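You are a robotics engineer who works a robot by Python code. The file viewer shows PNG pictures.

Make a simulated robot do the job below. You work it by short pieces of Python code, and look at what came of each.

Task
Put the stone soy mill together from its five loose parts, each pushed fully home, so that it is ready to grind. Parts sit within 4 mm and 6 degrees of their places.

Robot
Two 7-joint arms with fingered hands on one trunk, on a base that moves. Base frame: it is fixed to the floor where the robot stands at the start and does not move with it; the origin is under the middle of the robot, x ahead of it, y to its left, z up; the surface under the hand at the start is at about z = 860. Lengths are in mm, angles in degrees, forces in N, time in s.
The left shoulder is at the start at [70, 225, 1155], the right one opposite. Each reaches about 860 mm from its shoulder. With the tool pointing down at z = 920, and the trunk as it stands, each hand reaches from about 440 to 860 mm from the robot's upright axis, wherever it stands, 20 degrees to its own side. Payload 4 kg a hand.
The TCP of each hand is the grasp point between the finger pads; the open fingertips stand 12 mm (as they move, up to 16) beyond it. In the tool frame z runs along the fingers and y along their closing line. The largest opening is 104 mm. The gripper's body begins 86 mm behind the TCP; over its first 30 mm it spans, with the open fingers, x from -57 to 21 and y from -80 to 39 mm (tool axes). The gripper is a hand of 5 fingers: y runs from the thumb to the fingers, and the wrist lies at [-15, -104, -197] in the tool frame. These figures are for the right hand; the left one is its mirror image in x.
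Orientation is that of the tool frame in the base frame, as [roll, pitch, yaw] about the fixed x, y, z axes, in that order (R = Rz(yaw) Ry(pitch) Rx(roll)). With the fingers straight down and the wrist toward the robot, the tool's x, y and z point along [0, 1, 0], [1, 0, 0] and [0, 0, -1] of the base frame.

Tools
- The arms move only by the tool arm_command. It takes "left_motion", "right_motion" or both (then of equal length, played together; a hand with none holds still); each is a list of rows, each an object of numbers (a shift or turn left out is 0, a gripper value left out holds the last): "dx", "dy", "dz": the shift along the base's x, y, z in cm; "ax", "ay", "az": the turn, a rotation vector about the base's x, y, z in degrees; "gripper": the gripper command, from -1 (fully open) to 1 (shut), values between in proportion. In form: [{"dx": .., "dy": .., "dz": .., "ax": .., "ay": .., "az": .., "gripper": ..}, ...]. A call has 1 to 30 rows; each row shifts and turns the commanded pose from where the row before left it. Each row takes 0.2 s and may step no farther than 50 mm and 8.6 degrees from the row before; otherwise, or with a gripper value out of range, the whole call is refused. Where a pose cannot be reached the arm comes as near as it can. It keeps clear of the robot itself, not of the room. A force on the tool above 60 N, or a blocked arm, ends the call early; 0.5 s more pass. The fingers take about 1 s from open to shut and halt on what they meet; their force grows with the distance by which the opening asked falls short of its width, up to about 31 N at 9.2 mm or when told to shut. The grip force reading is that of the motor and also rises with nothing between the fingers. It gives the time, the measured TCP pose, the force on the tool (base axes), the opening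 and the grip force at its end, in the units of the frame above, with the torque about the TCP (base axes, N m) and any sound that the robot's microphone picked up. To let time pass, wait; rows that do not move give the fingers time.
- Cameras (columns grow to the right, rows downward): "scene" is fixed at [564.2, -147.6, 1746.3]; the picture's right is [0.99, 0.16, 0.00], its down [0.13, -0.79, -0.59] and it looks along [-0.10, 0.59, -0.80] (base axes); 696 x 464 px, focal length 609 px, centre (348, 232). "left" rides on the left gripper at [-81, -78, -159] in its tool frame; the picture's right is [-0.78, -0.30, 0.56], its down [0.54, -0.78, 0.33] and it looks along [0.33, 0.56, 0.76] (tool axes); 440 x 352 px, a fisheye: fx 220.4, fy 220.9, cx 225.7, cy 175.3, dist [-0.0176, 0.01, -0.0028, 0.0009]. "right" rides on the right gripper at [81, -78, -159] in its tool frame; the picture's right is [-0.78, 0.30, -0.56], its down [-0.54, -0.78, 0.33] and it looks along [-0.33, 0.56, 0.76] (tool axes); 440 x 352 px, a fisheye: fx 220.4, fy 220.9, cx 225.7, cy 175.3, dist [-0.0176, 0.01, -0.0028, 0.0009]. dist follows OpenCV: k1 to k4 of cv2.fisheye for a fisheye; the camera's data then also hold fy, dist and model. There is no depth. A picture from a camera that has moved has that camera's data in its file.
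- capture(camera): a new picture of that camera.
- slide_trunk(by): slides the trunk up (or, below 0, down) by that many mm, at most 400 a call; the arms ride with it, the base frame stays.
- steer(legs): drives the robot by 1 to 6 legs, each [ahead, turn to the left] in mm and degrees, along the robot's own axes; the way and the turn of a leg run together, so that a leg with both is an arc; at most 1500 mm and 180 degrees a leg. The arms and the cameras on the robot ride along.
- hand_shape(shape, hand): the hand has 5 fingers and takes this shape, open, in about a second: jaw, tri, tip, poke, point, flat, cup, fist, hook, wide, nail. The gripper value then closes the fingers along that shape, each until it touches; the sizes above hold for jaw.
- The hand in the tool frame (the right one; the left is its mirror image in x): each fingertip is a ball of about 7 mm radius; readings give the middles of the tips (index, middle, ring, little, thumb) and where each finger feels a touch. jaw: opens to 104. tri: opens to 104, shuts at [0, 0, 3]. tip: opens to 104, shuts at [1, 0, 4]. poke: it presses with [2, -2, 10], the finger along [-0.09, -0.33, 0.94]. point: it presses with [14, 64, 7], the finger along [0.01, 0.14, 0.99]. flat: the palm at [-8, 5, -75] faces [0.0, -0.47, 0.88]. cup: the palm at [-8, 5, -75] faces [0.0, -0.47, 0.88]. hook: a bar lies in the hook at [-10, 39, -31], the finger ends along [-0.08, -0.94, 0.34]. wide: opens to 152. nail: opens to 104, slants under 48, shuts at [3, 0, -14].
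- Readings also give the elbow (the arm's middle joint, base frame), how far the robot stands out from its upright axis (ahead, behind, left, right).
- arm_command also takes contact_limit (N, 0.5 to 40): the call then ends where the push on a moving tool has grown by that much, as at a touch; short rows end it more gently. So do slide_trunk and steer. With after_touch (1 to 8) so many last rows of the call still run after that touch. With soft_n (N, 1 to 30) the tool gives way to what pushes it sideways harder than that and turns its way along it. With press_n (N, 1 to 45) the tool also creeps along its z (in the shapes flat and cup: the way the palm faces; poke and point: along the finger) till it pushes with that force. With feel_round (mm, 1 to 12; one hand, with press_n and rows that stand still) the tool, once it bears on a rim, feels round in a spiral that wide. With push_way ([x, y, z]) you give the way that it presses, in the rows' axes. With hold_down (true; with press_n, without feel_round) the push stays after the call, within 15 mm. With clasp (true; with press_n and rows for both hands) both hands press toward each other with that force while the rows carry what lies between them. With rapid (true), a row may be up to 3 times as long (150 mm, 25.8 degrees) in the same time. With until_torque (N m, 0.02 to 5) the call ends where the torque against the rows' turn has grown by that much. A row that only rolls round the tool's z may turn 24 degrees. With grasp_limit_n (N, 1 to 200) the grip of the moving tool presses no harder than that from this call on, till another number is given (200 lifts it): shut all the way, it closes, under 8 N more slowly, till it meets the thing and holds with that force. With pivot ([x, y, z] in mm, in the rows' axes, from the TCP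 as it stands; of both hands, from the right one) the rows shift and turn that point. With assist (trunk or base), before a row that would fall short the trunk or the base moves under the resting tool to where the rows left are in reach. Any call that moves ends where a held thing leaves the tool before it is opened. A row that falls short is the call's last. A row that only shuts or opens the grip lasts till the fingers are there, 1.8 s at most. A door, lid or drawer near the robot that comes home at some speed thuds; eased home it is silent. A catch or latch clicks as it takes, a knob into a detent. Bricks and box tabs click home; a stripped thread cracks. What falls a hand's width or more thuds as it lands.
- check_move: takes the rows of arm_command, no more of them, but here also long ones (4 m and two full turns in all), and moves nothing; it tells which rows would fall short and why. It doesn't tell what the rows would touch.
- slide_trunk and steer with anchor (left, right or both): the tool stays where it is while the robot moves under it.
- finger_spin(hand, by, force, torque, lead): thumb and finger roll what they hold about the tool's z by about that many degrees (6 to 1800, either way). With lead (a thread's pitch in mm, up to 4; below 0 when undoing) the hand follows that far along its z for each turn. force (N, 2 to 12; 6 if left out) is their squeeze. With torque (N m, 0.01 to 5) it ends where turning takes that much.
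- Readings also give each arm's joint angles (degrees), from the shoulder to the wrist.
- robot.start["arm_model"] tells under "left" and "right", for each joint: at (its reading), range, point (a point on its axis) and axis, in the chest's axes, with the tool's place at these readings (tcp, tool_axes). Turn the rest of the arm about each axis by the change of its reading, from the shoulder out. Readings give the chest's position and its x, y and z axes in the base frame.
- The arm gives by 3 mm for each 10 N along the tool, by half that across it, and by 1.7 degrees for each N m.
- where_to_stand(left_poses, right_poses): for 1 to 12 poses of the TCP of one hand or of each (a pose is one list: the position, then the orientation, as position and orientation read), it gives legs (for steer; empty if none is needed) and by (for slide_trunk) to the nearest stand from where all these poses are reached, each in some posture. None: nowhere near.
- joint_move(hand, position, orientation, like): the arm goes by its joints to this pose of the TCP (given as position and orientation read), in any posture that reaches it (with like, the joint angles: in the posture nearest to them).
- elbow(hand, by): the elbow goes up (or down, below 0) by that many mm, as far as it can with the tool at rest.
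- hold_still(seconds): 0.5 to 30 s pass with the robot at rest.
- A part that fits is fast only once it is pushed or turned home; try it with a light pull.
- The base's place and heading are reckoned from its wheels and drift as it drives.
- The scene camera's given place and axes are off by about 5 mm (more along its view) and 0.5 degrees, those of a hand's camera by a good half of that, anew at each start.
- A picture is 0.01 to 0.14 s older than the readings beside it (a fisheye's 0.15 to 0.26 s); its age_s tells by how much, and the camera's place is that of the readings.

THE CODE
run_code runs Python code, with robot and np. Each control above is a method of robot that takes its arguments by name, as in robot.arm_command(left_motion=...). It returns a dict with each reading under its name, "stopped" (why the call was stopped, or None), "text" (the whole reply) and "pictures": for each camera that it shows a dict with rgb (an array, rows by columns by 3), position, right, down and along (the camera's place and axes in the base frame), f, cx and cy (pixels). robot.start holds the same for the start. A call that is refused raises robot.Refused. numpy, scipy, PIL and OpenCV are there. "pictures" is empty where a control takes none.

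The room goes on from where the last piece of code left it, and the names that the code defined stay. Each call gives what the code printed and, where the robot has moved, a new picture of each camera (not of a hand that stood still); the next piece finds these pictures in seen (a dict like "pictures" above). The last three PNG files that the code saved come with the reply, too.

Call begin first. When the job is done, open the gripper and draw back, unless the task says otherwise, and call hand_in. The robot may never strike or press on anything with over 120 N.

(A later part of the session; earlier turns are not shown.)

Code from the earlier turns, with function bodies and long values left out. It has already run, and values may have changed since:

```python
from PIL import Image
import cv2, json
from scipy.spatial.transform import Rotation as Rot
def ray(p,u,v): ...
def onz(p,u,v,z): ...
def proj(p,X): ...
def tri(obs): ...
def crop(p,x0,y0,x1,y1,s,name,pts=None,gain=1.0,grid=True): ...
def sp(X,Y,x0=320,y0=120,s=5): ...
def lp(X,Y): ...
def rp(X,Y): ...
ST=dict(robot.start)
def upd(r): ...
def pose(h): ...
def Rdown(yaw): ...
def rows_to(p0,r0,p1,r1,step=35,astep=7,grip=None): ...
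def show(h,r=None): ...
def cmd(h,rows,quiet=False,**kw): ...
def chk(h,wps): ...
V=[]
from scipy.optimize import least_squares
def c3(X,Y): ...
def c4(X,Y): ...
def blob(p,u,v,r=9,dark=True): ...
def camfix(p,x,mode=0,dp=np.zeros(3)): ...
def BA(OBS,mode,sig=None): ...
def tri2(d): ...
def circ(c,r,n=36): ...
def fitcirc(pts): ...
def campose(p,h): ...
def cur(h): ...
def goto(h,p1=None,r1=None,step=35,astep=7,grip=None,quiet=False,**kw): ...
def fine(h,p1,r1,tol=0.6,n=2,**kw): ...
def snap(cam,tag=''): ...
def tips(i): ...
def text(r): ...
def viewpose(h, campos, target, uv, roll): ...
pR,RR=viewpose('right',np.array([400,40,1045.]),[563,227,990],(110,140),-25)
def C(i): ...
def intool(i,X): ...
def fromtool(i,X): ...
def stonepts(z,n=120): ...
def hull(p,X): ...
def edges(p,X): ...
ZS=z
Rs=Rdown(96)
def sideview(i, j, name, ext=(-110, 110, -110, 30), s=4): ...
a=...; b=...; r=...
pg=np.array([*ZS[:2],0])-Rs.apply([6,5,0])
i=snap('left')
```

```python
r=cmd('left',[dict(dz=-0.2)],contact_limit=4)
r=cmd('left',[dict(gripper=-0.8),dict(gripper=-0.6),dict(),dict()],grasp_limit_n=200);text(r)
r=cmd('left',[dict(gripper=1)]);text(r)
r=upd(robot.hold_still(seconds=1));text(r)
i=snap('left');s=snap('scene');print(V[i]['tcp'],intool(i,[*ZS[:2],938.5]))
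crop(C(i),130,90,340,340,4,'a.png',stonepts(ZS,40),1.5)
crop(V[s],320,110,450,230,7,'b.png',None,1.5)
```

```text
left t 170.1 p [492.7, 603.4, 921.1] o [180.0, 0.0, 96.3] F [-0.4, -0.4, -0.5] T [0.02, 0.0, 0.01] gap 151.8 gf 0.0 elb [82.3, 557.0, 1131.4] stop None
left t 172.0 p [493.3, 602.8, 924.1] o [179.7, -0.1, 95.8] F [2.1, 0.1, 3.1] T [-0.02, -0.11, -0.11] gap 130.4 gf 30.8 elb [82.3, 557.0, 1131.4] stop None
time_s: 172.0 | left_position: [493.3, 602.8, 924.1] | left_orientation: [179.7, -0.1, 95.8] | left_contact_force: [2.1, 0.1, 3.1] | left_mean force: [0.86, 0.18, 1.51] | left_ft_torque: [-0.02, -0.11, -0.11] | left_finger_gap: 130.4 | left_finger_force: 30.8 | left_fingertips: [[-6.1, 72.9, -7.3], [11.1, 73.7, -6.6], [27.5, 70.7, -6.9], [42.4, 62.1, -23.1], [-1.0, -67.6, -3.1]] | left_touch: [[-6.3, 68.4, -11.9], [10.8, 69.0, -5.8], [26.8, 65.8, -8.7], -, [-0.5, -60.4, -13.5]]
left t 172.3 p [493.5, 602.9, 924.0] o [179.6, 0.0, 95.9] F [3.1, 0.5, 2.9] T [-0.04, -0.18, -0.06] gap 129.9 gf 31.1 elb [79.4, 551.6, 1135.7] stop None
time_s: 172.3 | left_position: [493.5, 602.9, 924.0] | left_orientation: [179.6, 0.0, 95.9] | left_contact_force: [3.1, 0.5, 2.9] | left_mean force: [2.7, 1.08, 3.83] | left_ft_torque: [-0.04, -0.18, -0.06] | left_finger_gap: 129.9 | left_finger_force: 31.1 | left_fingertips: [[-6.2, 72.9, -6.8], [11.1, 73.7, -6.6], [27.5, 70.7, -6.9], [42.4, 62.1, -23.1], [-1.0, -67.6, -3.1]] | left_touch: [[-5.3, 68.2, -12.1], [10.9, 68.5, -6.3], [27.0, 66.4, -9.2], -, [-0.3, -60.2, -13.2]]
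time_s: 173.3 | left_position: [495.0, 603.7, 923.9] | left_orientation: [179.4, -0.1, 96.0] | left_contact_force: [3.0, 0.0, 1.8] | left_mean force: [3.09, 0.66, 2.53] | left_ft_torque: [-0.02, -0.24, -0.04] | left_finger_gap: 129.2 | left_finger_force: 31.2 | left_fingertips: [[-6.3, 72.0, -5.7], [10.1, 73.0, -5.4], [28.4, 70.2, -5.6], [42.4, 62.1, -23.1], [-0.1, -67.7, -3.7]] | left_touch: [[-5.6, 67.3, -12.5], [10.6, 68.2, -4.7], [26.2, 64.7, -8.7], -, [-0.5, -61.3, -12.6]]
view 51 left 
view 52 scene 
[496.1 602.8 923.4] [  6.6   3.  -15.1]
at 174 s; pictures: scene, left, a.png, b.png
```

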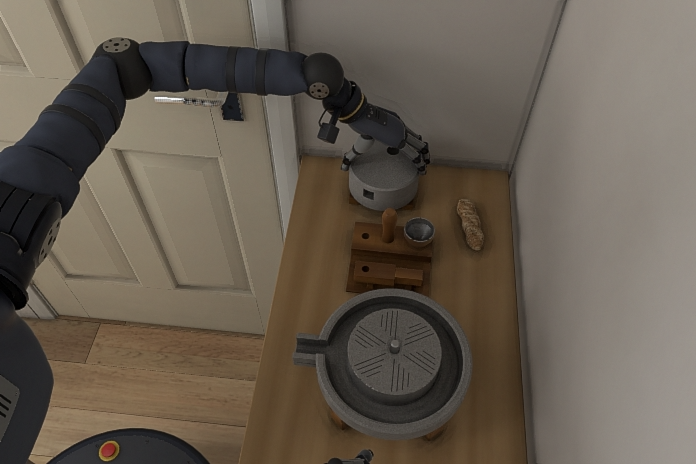

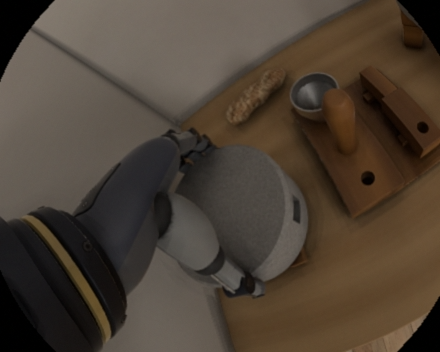

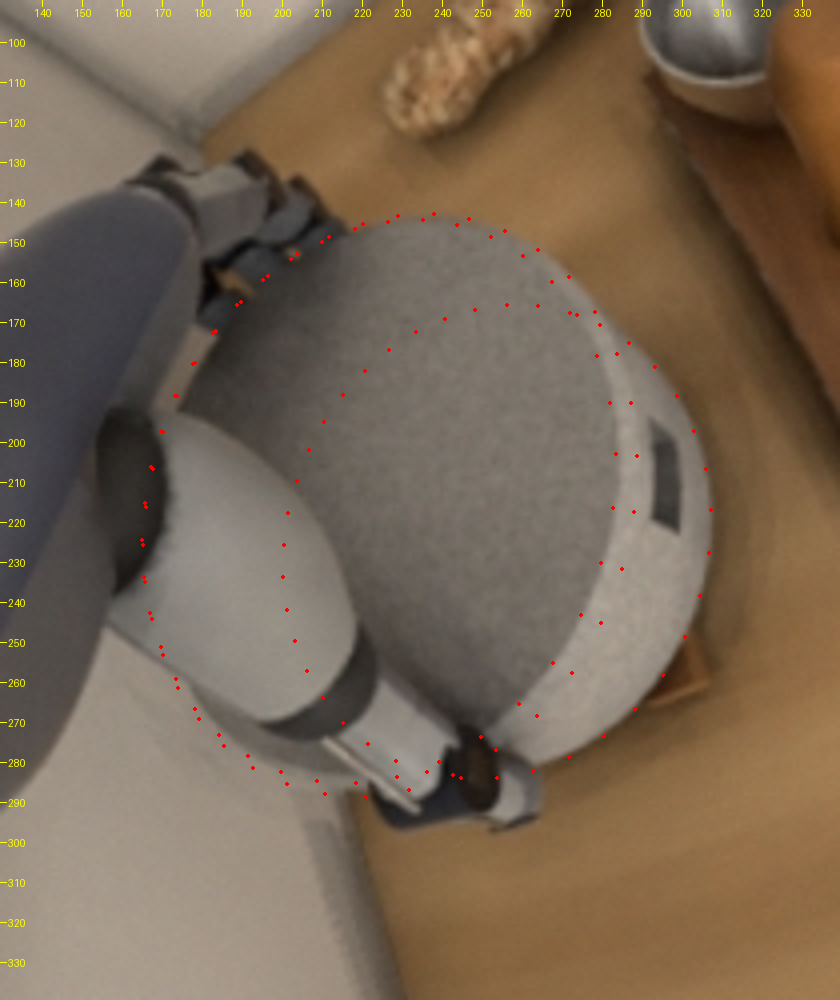

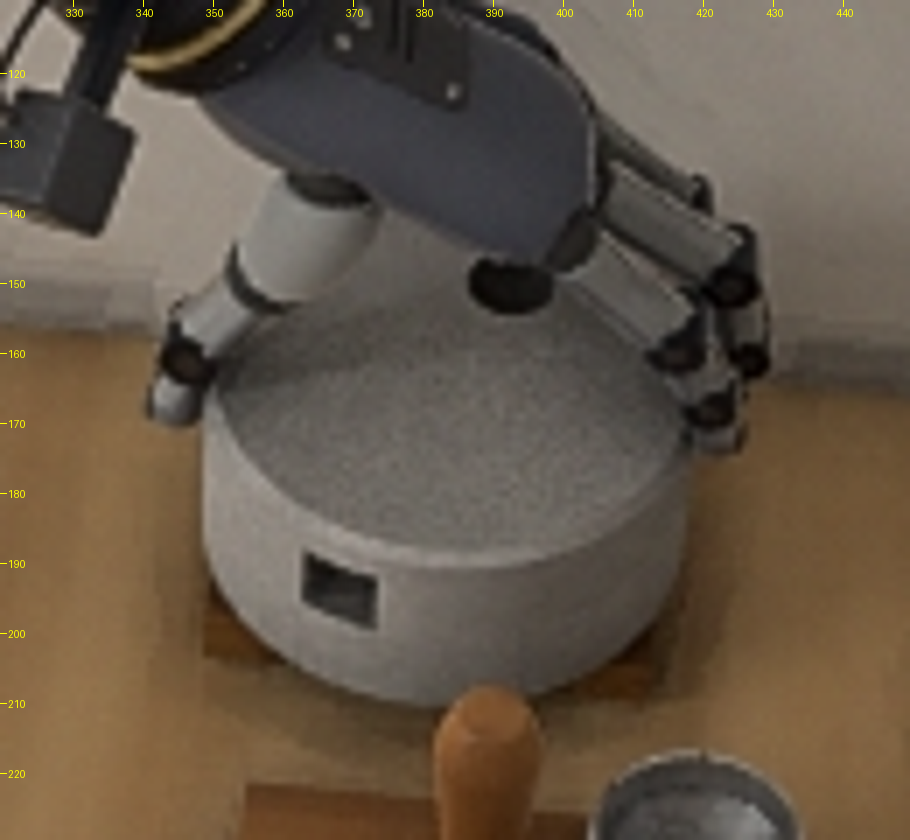

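```python
for k in range(6):
    r=cmd('left',[dict(dz=0.2),dict(),dict()],quiet=True)
    print(cur('left')[0],r['left_orientation'],r.get('left_mean force'),r['left_ft_torque'],r['left_finger_gap'],r['left_finger_force'],r.get('left_touch'),r['stopped'])
    if r['stopped']:break
i=snap('left');s=snap('scene');print(V[i]['tcp'])
crop(C(i),130,90,340,340,4,'a.png',stonepts(ZS,40),1.5)
crop(V[s],320,110,450,230,7,'b.png',None,1.5)
```

```text
[496.6 603.1 923.9] [179.3, -0.1, 96.0] [4.48, -0.83, 0.49] [-0.02, -0.3, -0.07] 128.2 31.3 [[-5.8, 66.6, -10.8], [11.1, 66.9, -5.1], [26.1, 64.0, -9.2], None, [0.4, -62.4, -12.6]] None
[493.7 603.3 924.7] [179.3, -0.1, 96.1] [4.49, -0.85, -1.34] [0.03, -0.41, -0.09] 127.9 31.2 [[-6.0, 65.8, -11.0], [10.7, 66.6, -3.8], [26.6, 63.3, -7.7], None, [0.3, -63.3, -12.8]] None
[495.2 604.9 924.3] [179.7, 0.0, 95.8] [0.72, -0.21, -2.13] [0.06, -0.17, -0.1] 127.6 31.9 [[-5.3, 64.0, -8.3], [11.2, 65.3, -4.0], [25.9, 62.0, -5.7], None, [0.5, -64.0, -11.0]] None
[494.1 604.7 926.1] [-180.0, -0.1, 95.8] [1.84, -0.16, -4.43] [0.04, 0.02, -0.19] 127.0 30.9 [[-5.2, 64.4, -9.1], [10.5, 65.2, -4.4], [25.9, 62.3, -6.2], None, [-0.5, -64.3, -9.4]] None
[493.  605.3 926.4] [-179.9, 0.0, 95.8] [3.78, 0.51, -6.34] [-0.01, 0.0, -0.2] 125.0 31.2 [[-5.5, 64.0, -9.4], [11.4, 65.0, -3.0], [26.4, 62.3, -5.2], None, [-0.7, -63.7, -8.0]] None
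[493.6 606.  926.6] [-179.7, 0.0, 95.9] [3.32, 0.76, -8.62] [-0.01, 0.07, -0.07] 124.5 30.9 [[-5.6, 64.3, -8.1], [10.8, 65.3, -2.5], [27.1, 60.5, -5.1], None, [-0.8, -64.2, -8.3]] None
view 53 left 
view 54 scene 
[494.1 605.6 928.1]
at 180 s; pictures: scene, left, a.png, b.png
```

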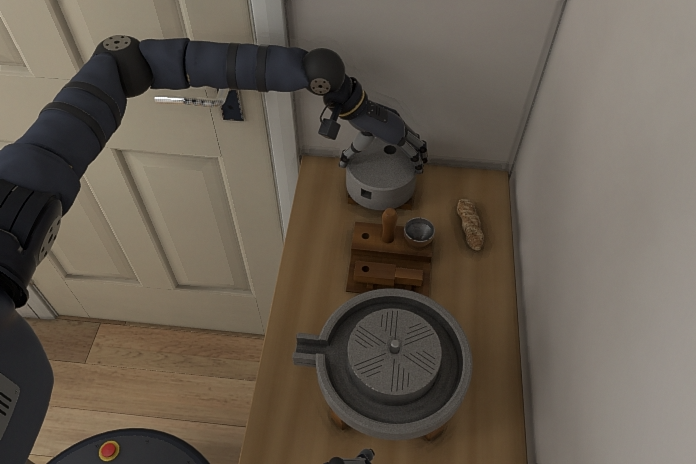

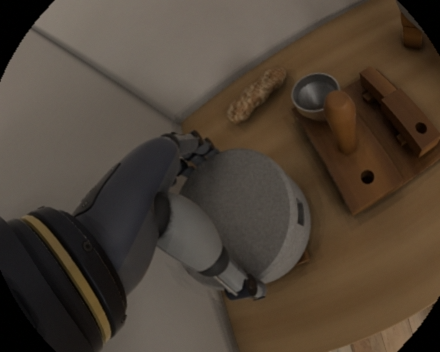

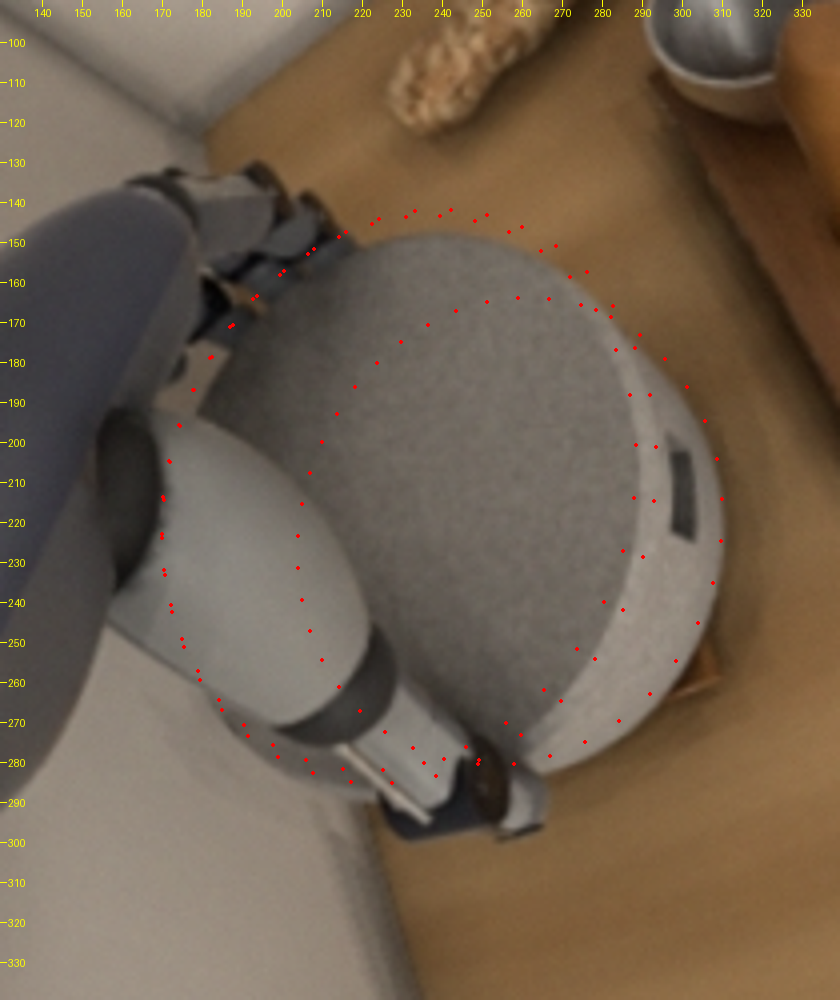

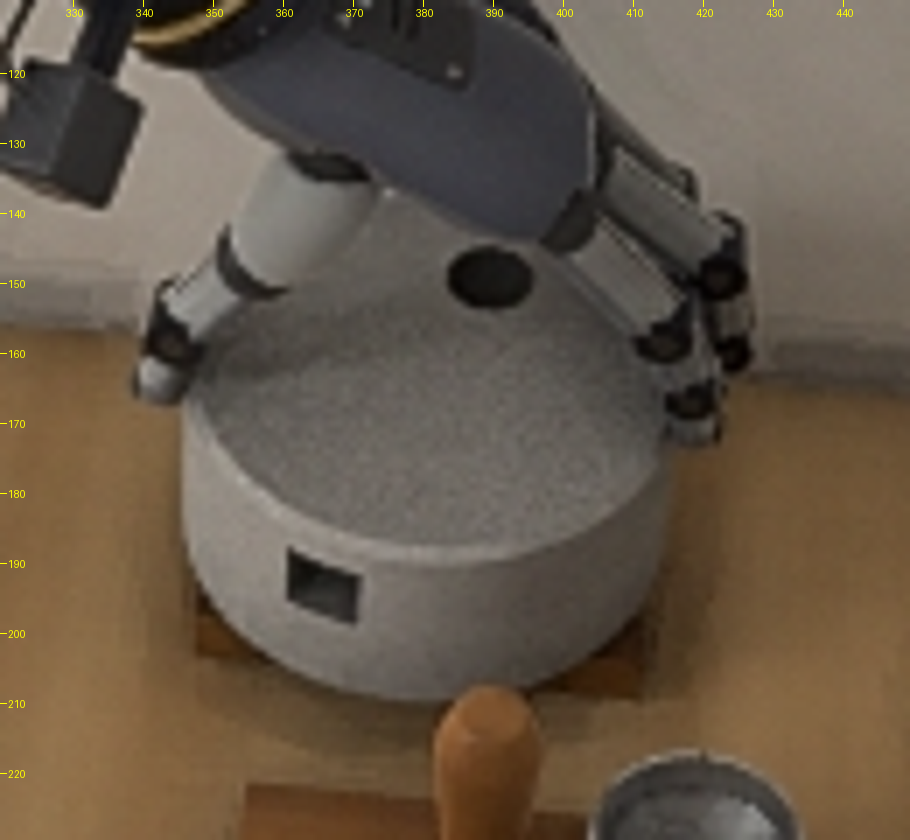

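```python
for k in range(5):
    r=cmd('left',[dict(dz=0.25),dict(),dict()],quiet=True)
    print(cur('left')[0],r['left_orientation'],r.get('left_mean force'),r['left_ft_torque'],r['left_finger_gap'],r['left_finger_force'],r.get('left_touch'),r['left_fingertips'][4],r['stopped'])
    if r['stopped']:break
i=snap('left');s=snap('scene');print(V[i]['tcp'])
crop(C(i),130,90,340,340,4,'a.png',None,1.5)
crop(V[s],320,110,450,230,7,'b.png',None,1.5)
```

```text
[493.3 604.8 929.9] [-179.2, 0.1, 96.1] [3.23, 0.24, -9.48] [-0.09, 0.34, -0.03] 121.9 31.2 [[-5.2, 64.2, -8.6], [10.9, 64.2, -1.9], [26.5, 61.4, -3.5], None, [-0.2, -64.9, -4.5]] [0.6, -70.4, -2.9] None
[493.  606.3 932.3] [-179.1, 0.1, 96.1] [1.37, 0.04, -10.26] [-0.14, 0.43, 0.0] 121.4 31.0 [[-5.2, 63.1, -6.1], [11.0, 63.5, -1.0], [27.0, 60.5, -4.9], None, [-0.7, -64.7, -3.3]] [-0.1, -70.0, -4.6] None
[497.  603.5 946.5] [179.1, 0.1, 96.2] [0.67, 0.26, 6.05] [-0.01, -0.01, -0.04] 15.8 31.0 None [-2.1, 5.3, -4.8] stopped in row 3 (left hand): the held thing left the tool; the commanded pose is now the measured one
view 55 left 
view 56 scene 
[497.6 604.8 948.5]
at 184 s; pictures: scene, left, a.png, b.png
```

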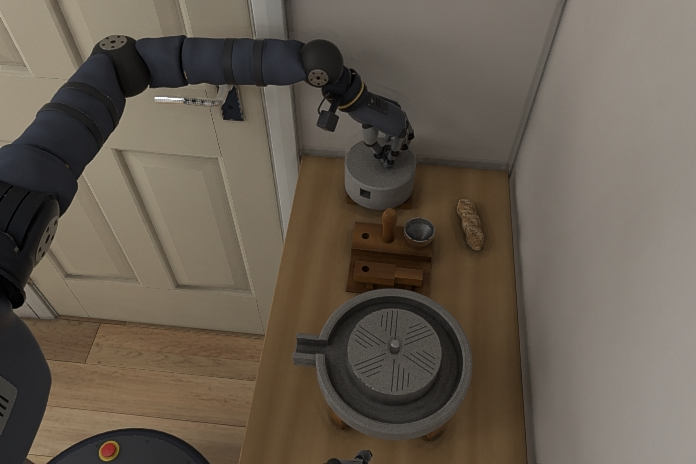

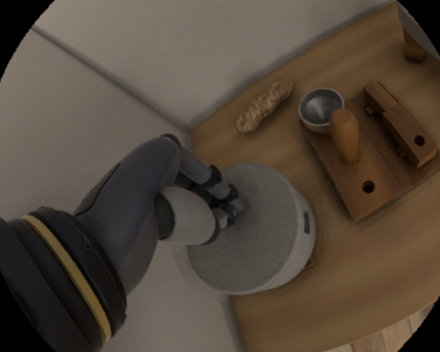

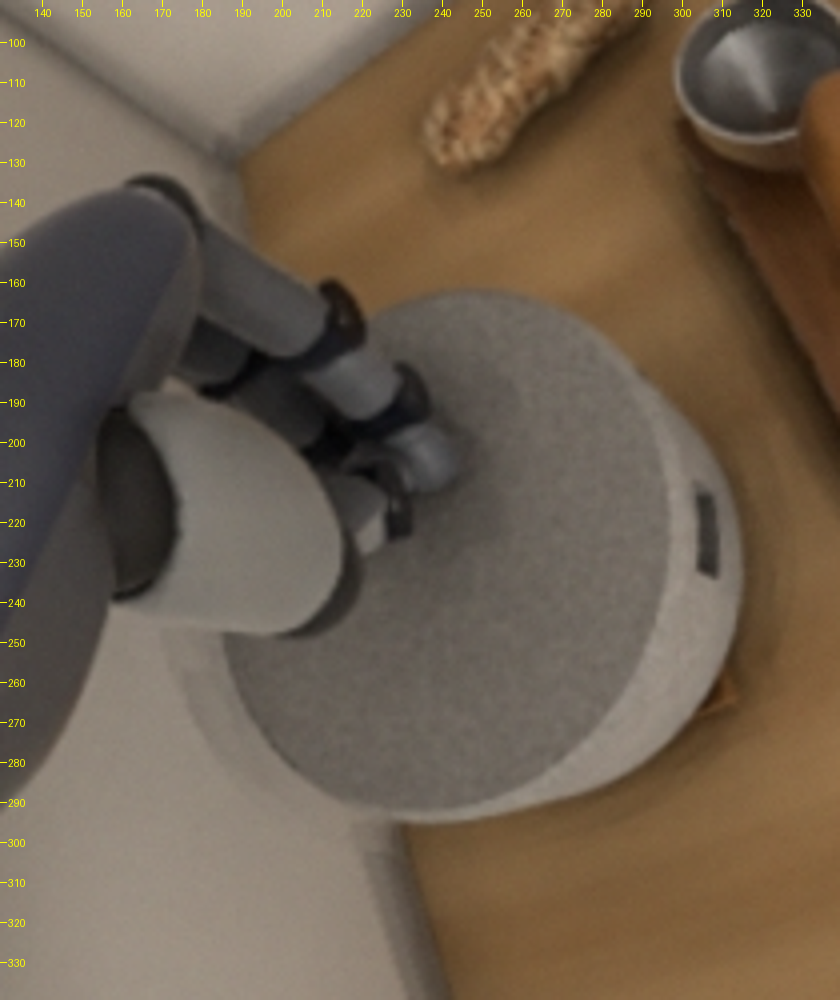

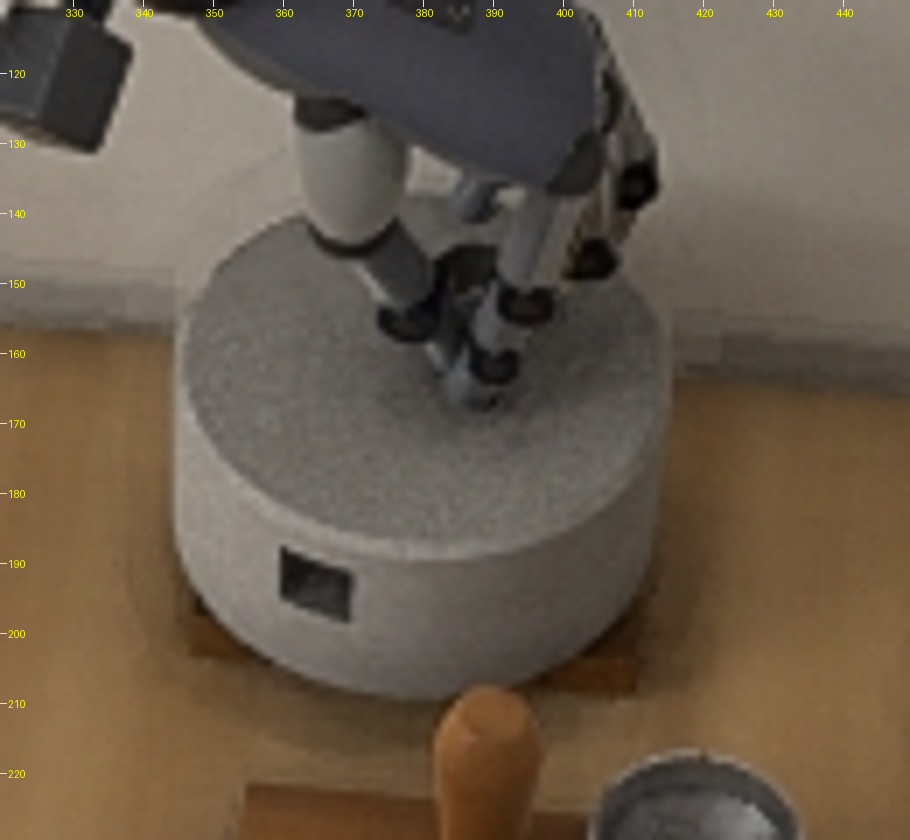

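```python
r=cmd('left',[dict(dz=1.5)]*3)
goto('left',[495,560,1010],Rdown(120),step=20,grip=-0.5)
r=upd(robot.hand_shape(shape='tip',hand='left'))
i1=snap('left')
goto('left',[480,570,1000],Rdown(160),step=20,contact_limit=6)
i2=snap('left')
goto('left',[490,590,975],Rdown(160),step=20,contact_limit=6)
i3=snap('left')
def fitstone(ids,z,fix=(65,938.5,878.5)):
    z=np.array(z[:2],float)
    for it in range(3):
        E={i:edges(C(i),stonepts([*z,*fix])) for i in ids}
        def f(z):
            res=[]
            for i in ids:
                if len(E[i]):
                    _,eq=hull(C(i),stonepts([*z,*fix]));res.append((E[i]@eq[:,:2].T+eq[:,2]).max(1))
            return np.concatenate(res)
        s=least_squares(f,z,loss='soft_l1',f_scale=0.5,diff_step=1e-4);z=s.x
    print(z,np.median(abs(s.fun)),[len(E[i]) for i in ids]);return np.array([*z,*fix])
ZS=fitstone([i1,i2,i3],[493,610])
for i,n in zip((i1,i2,i3),'abc'): crop(C(i),150,110,340,300,5,n+'.png',stonepts(ZS,40),1.5)
```

```text
left t 185.5 p [494.3, 605.0, 990.3] o [179.1, -0.1, 96.1] F [-0.8, -0.1, -0.7] T [0.01, 0.01, 0.0] gap 0.0 gf 30.7 elb [83.0, 553.7, 1146.5] stop None
left t 186.8 p [494.6, 560.6, 1011.8] o [-180.0, -0.2, 119.8] F [-0.8, -1.2, -0.6] T [-0.01, 0.02, -0.02] gap 112.4 gf 0.2 elb [89.9, 554.2, 1159.6] stop None
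   cam-derived [ 496.   560.7 1012.2] [180.   -0.2 119.9]
view 57 left 
left t 190.1 p [481.0, 570.0, 998.9] o [180.0, 0.1, 160.1] F [0.3, -0.8, 1.0] T [-0.02, 0.01, -0.04] gap 91.2 gf 0.1 elb [127.3, 545.4, 1223.8] stop None
   cam-derived [ 481.2  569.5 1000.1] [180.    0.  160.1]
view 58 left 
left t 192.8 p [486.3, 591.0, 975.1] o [180.0, 0.0, 160.0] F [-0.4, 0.4, -0.1] T [0.01, 0.01, 0.0] gap 91.2 gf 0.1 elb [134.1, 543.8, 1222.6] stop None
   cam-derived [488.4 592.3 973.7] [179.9  -0.1 160. ]
view 59 left 
[489.8 611.6] 0.2522083595146398 [69, 70, 59]
at 194 s; pictures: scene, left, a.png, b.png, c.png
```

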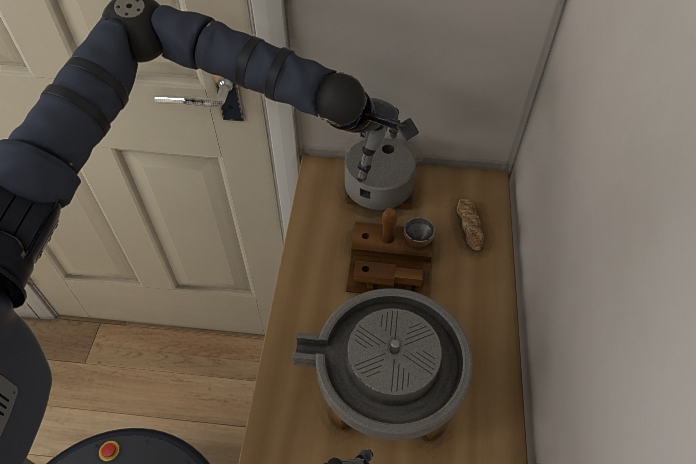

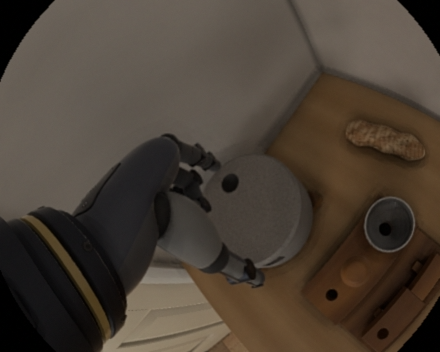

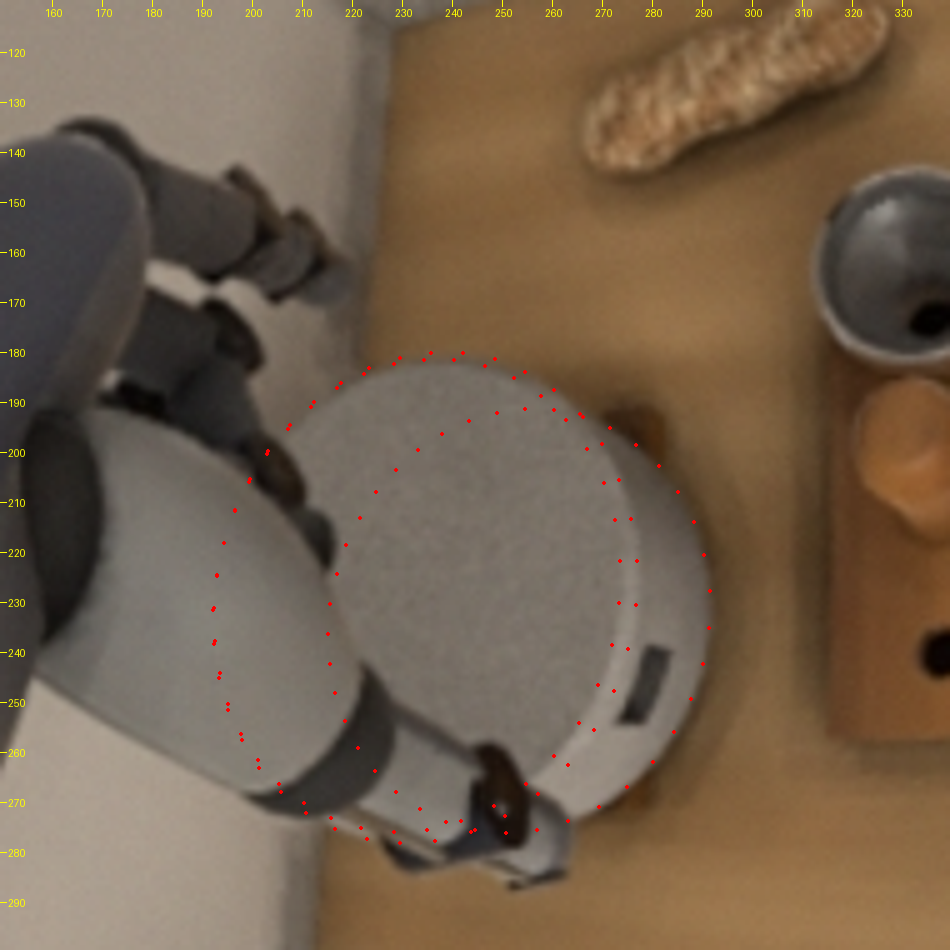

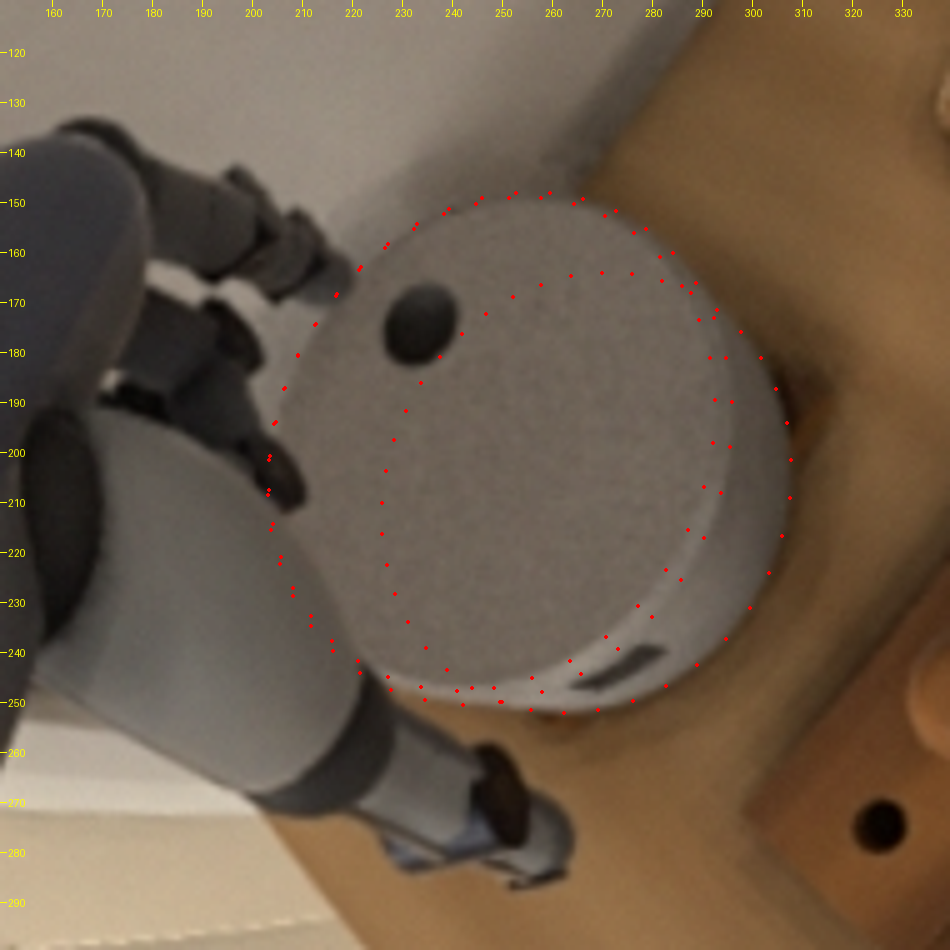

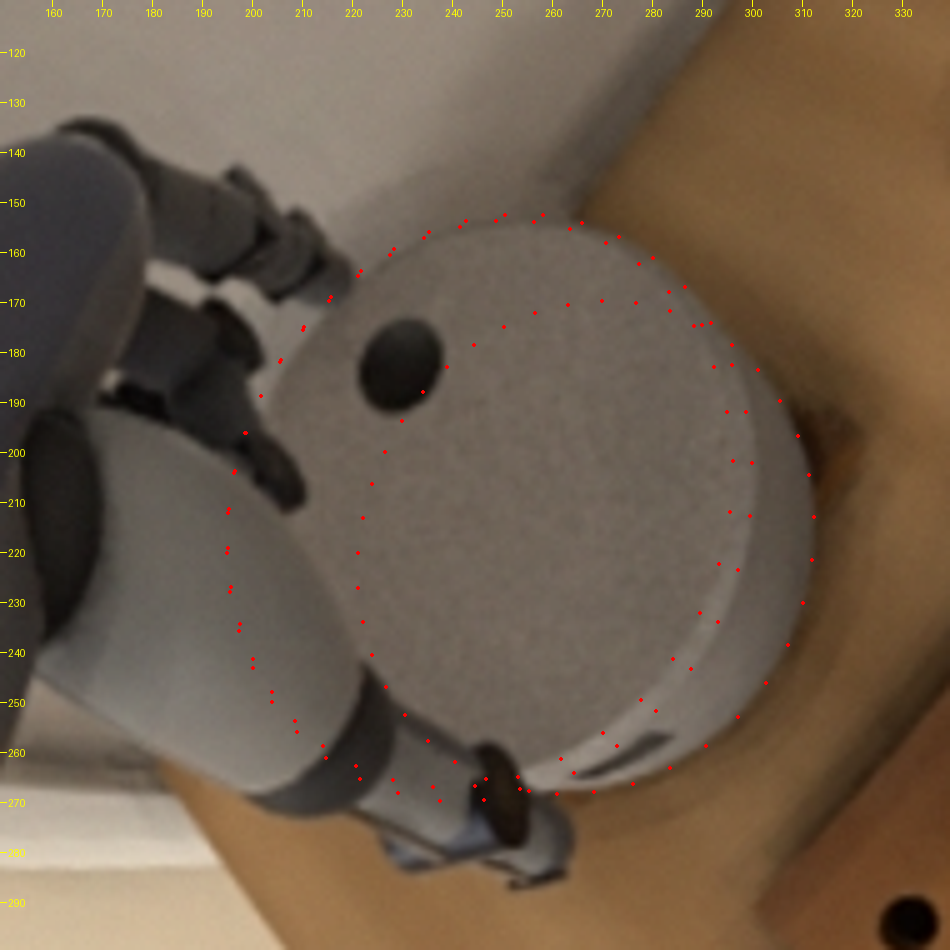

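```python
def c5(X,Y,x0=150,y0=110,s=5): return (x0+X/s-.5,y0+Y/s-.5)
f2=blob(V[i2],*c5(421,324),12);f3=blob(V[i3],*c5(401,365),13)
for zz in (935,937,938.5): print(zz,onz(C(i2),*f2,zz),onz(C(i3),*f3,zz))
sq=tri2({i1:c5(646,685),i2:c5(618,667),i3:c5(627,756)});print(sq)
print([onz(C(i3),*c5(*a),937) for a in [(359,365),(444,365),(405,318),(397,412)]])
print(ST['left_fingertips'],ST['left_finger_gap'])
r=cmd('left',[dict(gripper=-1),dict(),dict()]);print(r['left_fingertips'],r['left_finger_gap'])
```

```text
935 [499.6 646.6 935. ] [500.3 645.5 935. ]
937 [499.8 645.  937. ] [500.6 643.9 937. ]
938.5 [500.  643.8 938.5] [500.9 642.8 938.5]
(array([472.1, 551.8, 911.3]), [0.3, 1.2, 0.9])
[array([493.9, 653.9, 937. ]), array([508. , 634.9, 937. ]), array([509.4, 652.1, 937. ]), array([492.9, 636.6, 937. ])]
[[0.0, 58.0, 1.9], [8.8, -4.3, -47.1], [24.8, -7.8, -54.7], [36.3, -8.4, -61.9], [-0.2, -59.8, 1.3]] 91.2
left t 196.3 p [486.2, 591.0, 975.1] o [180.0, 0.0, 160.0] F [0.1, 0.5, -0.7] T [0.02, 0.01, 0.03] gap 91.2 gf 0.0 elb [134.1, 543.8, 1222.6] stop None
[[0.0, 58.0, 1.9], [8.8, -4.3, -47.1], [24.8, -7.8, -54.7], [36.3, -8.4, -61.9], [-0.2, -59.8, 1.3]] 91.2
at 196 s; pictures: scene
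```

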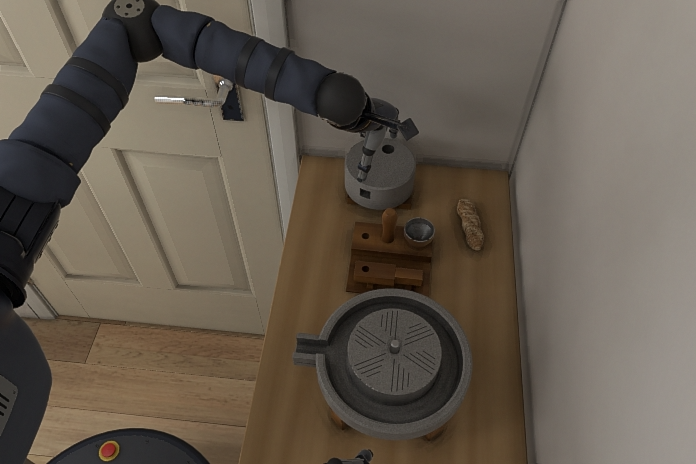

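```python
FH=np.array([500.3,644.5,937.])
Rs=Rdown(162.5)*Rot.from_euler('x',6,degrees=True)
print('tool y in base',np.round(Rs.apply([0,1,0]),2).tolist())
r=cmd('left',[dict(gripper=-0.85),dict(),dict()]);print(r['left_fingertips'],r['left_finger_gap'])
it=np.array([-0.3,54.5,3.5])
def tcp_for(pt,tool_pt,R): return np.array(pt,float)-R.apply(tool_pt)
goto('left',tcp_for(FH+[0,0,25],it,Rs),Rs,step=10,contact_limit=4)
goto('left',tcp_for(FH+[0,0,11],it,Rs),Rs,step=5,contact_limit=3)
i=snap('left');print(tips(i))
crop(C(i),180,130,280,230,9,'a.png',np.vstack([circ(FH,11.5,24),tips(i)]),1.5)
```

```text
tool y in base [0.3, 0.95, -0.1]
left t 203.9 p [486.2, 591.0, 975.1] o [180.0, 0.0, 160.0] F [0.2, -0.8, 0.1] T [0.0, 0.01, 0.03] gap 90.7 gf 0.0 elb [134.1, 543.8, 1222.6] stop None
[[0.3, 55.1, 3.2], [8.8, -4.3, -47.1], [24.8, -7.8, -54.7], [36.3, -8.4, -61.9], [0.2, -56.4, 2.4]] 90.7
left t 204.5 p [483.5, 592.3, 970.7] o [-173.9, 0.1, 162.7] F [-0.1, -0.1, 0.5] T [0.03, 0.02, 0.04] gap 90.7 gf 0.0 elb [135.4, 543.2, 1226.2] stop None
   cam-derived [485.8 592.1 970.4] [-174.     0.1  162.7]
left t 205.8 p [481.5, 591.7, 957.6] o [-174.1, 0.1, 162.4] F [0.5, 0.5, -0.1] T [0.04, -0.01, -0.03] gap 90.7 gf 0.0 elb [135.7, 542.0, 1217.7] stop None
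   cam-derived [482.2 592.5 958.1] [-174.     0.   162.3]
view 60 left 
[[ 498.6  644.5  949.4]
 [ 474.1  595.8 1005.5]
 [ 458.1  598.1 1013.5]
 [ 447.2  601.7 1020.7]
 [ 465.   538.9  961.7]]
at 206 s; pictures: scene, left, a.png
```

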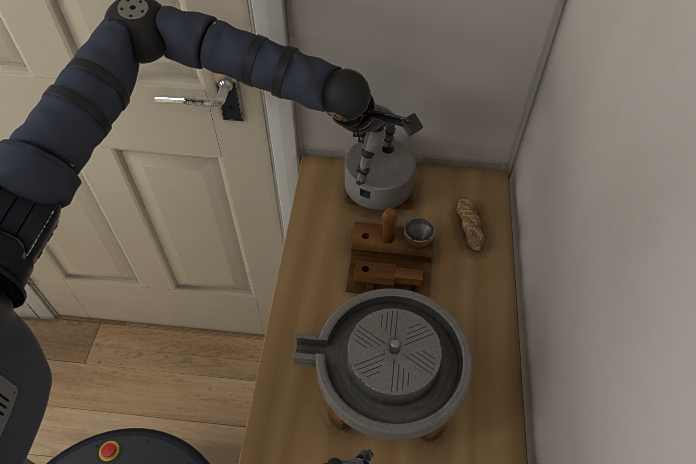

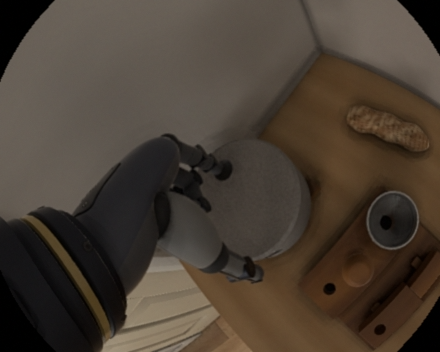

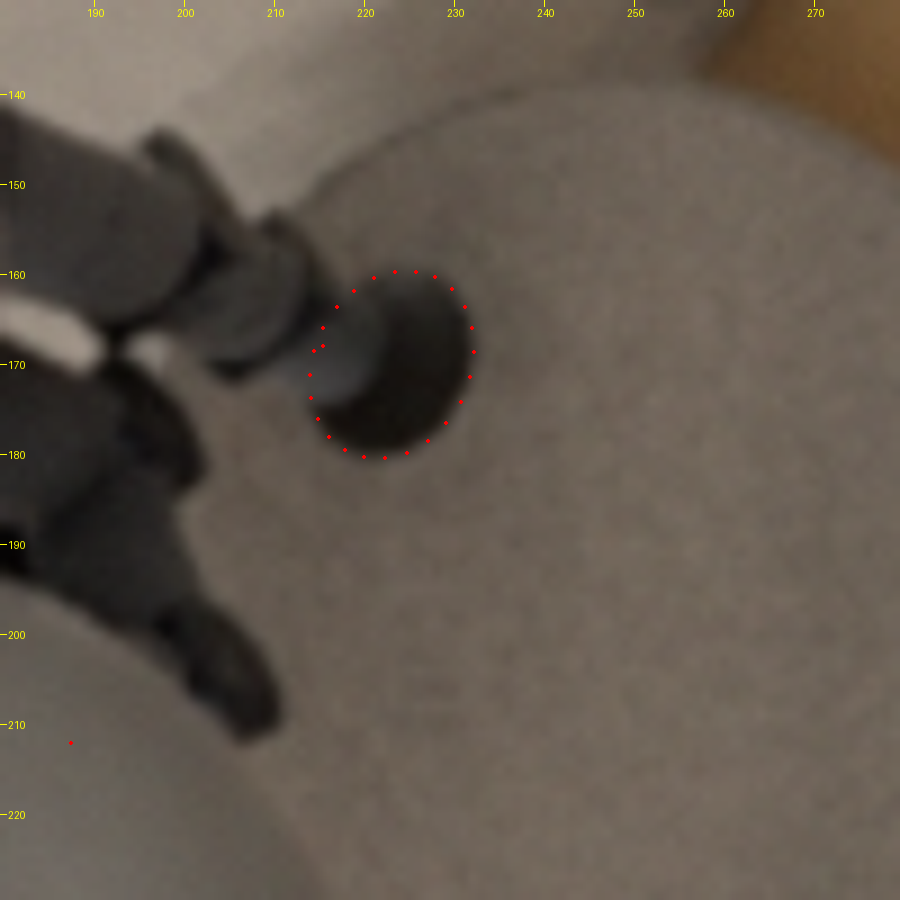

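```python
r=cmd('left',[dict(dx=0.16,dy=0.05,dz=-0.2)]+[dict(dz=-0.25)]*14,contact_limit=3);text(r)
i=snap('left');print(V[i]['tcp'],tips(i))
s=snap('scene')
crop(C(i),150,120,330,310,5,'a.png',np.vstack([circ(FH,11.5,24),tips(i)]),1.5)
crop(V[s],320,110,450,230,7,'b.png',None,1.5)
```

```text
left t 209.6 p [482.6, 591.9, 920.1] o [-174.1, 0.1, 162.4] F [-0.5, -0.1, 0.4] T [0.04, -0.02, -0.03] gap 90.7 gf 0.1 elb [147.9, 542.3, 1220.3] stop None
time_s: 209.6 | left_position: [482.6, 591.9, 920.1] | left_orientation: [-174.1, 0.1, 162.4] | left_contact_force: [-0.5, -0.1, 0.4] | left_ft_torque: [0.04, -0.02, -0.03] | left_finger_gap: 90.7 | left_finger_force: 0.1 | left_fingertips: [[0.3, 55.1, 3.2], [8.8, -4.3, -47.1], [24.8, -7.8, -54.7], [36.3, -8.4, -61.9], [0.2, -56.4, 2.4]] | left_touch: [-, -, -, -, [-2.0, -47.7, -10.8]]
view 61 left 
[483.9 592.8 919.9] [[500.2 644.8 911.1]
 [475.7 596.  967.2]
 [459.7 598.3 975.2]
 [448.8 601.9 982.4]
 [466.6 539.1 923.4]]
view 62 scene
at 211 s; pictures: scene, left, a.png, b.png
```

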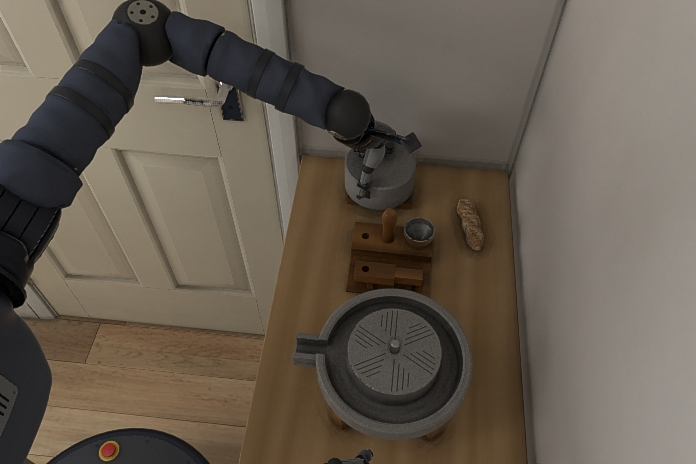

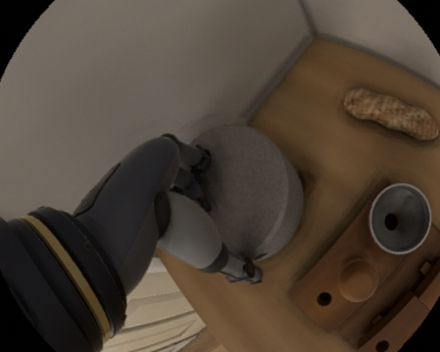

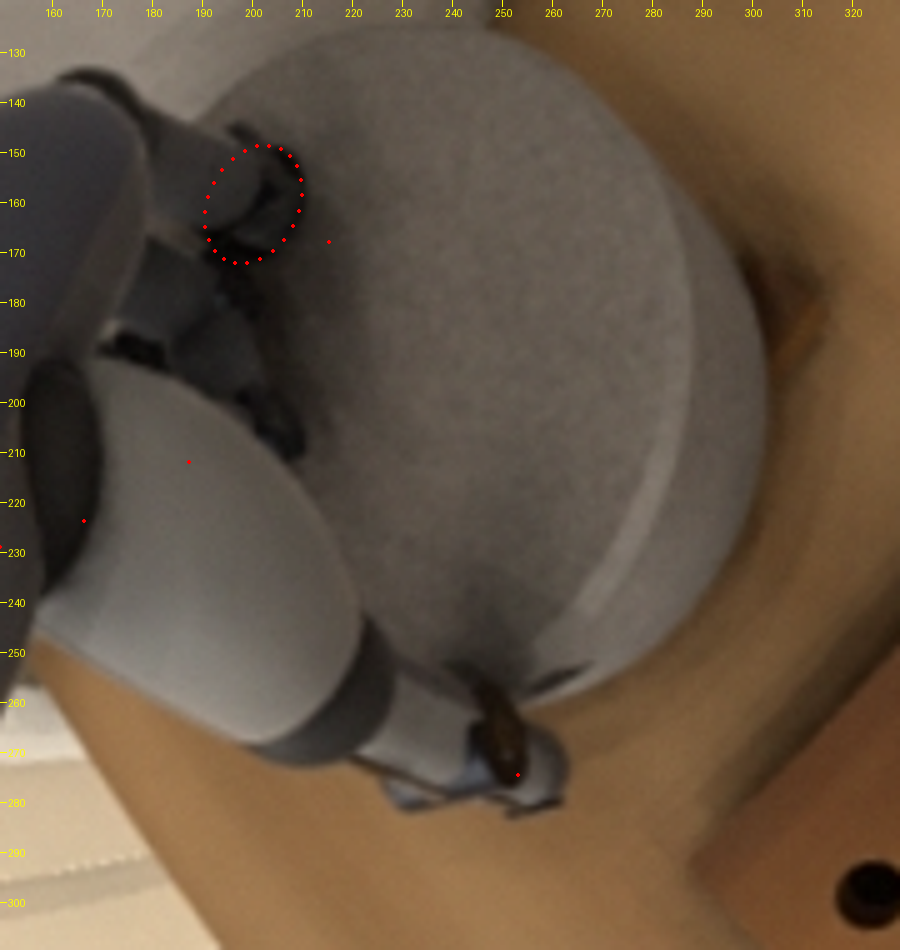

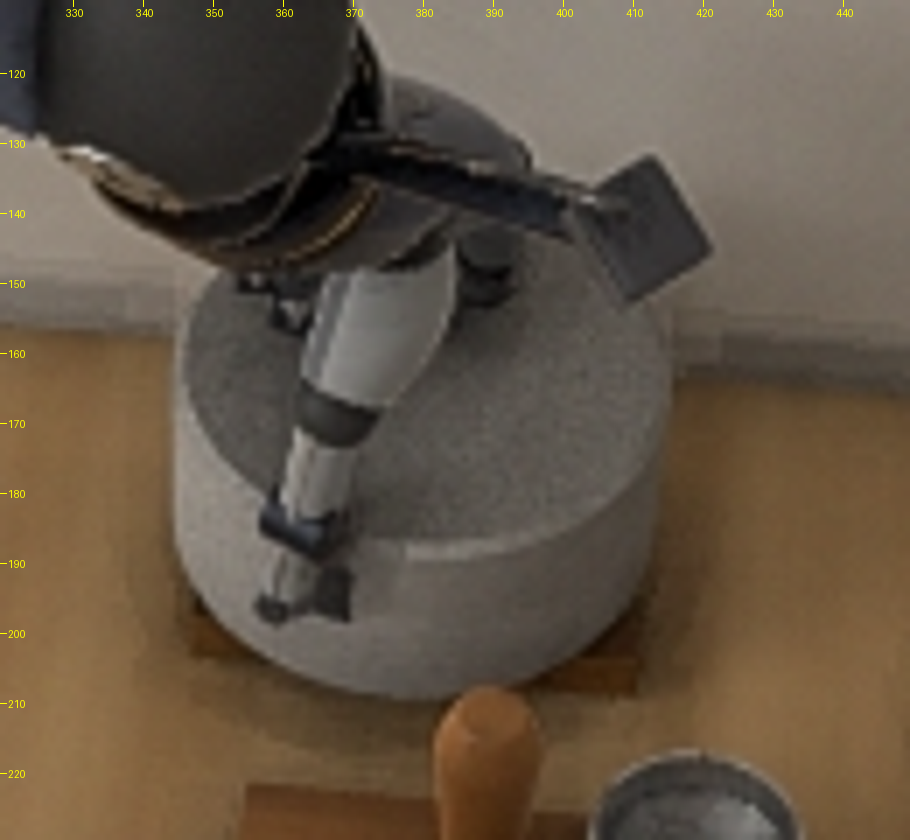

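```python
r=cmd('left',[dict(gripper=-0.6),dict(),dict(gripper=1),dict(),dict()],grasp_limit_n=200);text(r)
def rep(r,h='left'): print(cur(h)[0],r[h+'_orientation'],r.get(h+'_mean force'),r[h+'_ft_torque'],r[h+'_finger_gap'],r[h+'_finger_force'],r.get(h+'_touch'),r[h+'_fingertips'][0],r[h+'_fingertips'][4],r['stopped'])
for k in range(7):
    r=cmd('left',[dict(dz=0.3),dict(),dict()],quiet=True);rep(r)
    if r['stopped']:break
i=snap('left');s=snap('scene');print(V[i]['tcp'])
crop(C(i),150,120,330,310,5,'a.png',None,1.5)
crop(V[s],320,110,450,230,7,'b.png',None,1.5)
```

```text
left t 212.1 p [482.7, 591.9, 920.5] o [-174.3, 0.0, 162.3] F [-2.0, -2.3, 0.7] T [0.18, -0.05, 0.03] gap 88.0 gf 31.0 elb [147.9, 542.3, 1220.3] stop None
time_s: 212.1 | left_position: [482.7, 591.9, 920.5] | left_orientation: [-174.3, 0.0, 162.3] | left_contact_force: [-2.0, -2.3, 0.7] | left_mean force: [-1.32, -1.52, 0.54] | left_ft_torque: [0.18, -0.05, 0.03] | left_finger_gap: 88.0 | left_finger_force: 31.0 | left_fingertips: [[1.2, 48.6, 3.8], [8.6, -3.2, -57.7], [24.5, -6.1, -64.0], [37.0, -5.9, -69.8], [-0.3, -49.8, 3.2]] | left_touch: [[-3.7, 42.9, -18.1], -, -, -, [-1.6, -45.8, -11.9]]
[483.9 592.5 921.4] [-174.1, -0.1, 162.4] [-1.62, -2.58, -4.44] [0.15, -0.07, 0.02] 88.0 30.7 [[-3.4, 42.9, -17.7], None, None, None, [-1.2, -45.0, -10.1]] [1.2, 48.6, 3.8] [0.1, -50.4, 4.0] None
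[484.  593.8 921.3] [-174.0, -0.2, 162.4] [-1.7, -2.73, -8.97] [0.04, -0.02, 0.01] 88.0 30.6 [[-2.9, 43.3, -18.1], None, None, None, [-1.3, -45.1, -10.2]] [-0.3, 49.6, 3.9] [0.1, -50.4, 4.0] None
[482.9 593.3 922.9] [-173.6, -0.2, 162.4] [-1.89, -1.56, -12.61] [-0.07, 0.02, 0.05] 88.5 31.3 [[-3.8, 42.8, -16.7], None, None, None, [-0.9, -44.4, -10.0]] [-0.3, 49.6, 3.9] [0.0, -48.7, 4.7] None
[484.3 595.  926.8] [-173.7, -0.1, 162.5] [-1.36, 0.15, -14.06] [-0.04, 0.03, 0.12] 88.5 31.4 [[-2.3, 44.2, -14.8], None, None, None, [-1.0, -44.1, -9.2]] [-0.3, 49.6, 3.9] [0.0, -48.7, 4.7] None
[485.6 595.5 930.2] [-173.7, 0.0, 162.5] [-1.69, 0.9, -15.29] [-0.04, 0.0, 0.12] 87.7 30.8 [[-1.8, 43.5, -11.9], None, None, None, [-1.4, -42.0, -6.7]] [-0.3, 49.6, 3.9] [-0.7, -48.0, 4.0] None
[485.7 594.2 933.1] [-173.8, -0.1, 162.6] [-0.62, 1.48, -14.12] [0.06, -0.01, 0.09] 87.7 30.8 [[-1.3, 45.0, -0.6], None, None, None, [-0.5, -43.0, -5.4]] [-0.3, 49.6, 3.9] [-0.4, -47.3, 3.7] None
[485.4 595.  934.8] [-173.4, -0.2, 162.6] [-0.68, 0.84, -16.65] [-0.14, 0.06, 0.07] 87.7 31.0 [[-1.2, 44.5, -1.8], None, None, None, [-0.9, -42.3, -4.8]] [-0.6, 48.8, 3.8] [-0.4, -47.3, 3.7] None
view 63 left 
view 64 scene 
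[485.4 595.1 934.8]
at 218 s; pictures: scene, left, a.png, b.png
```

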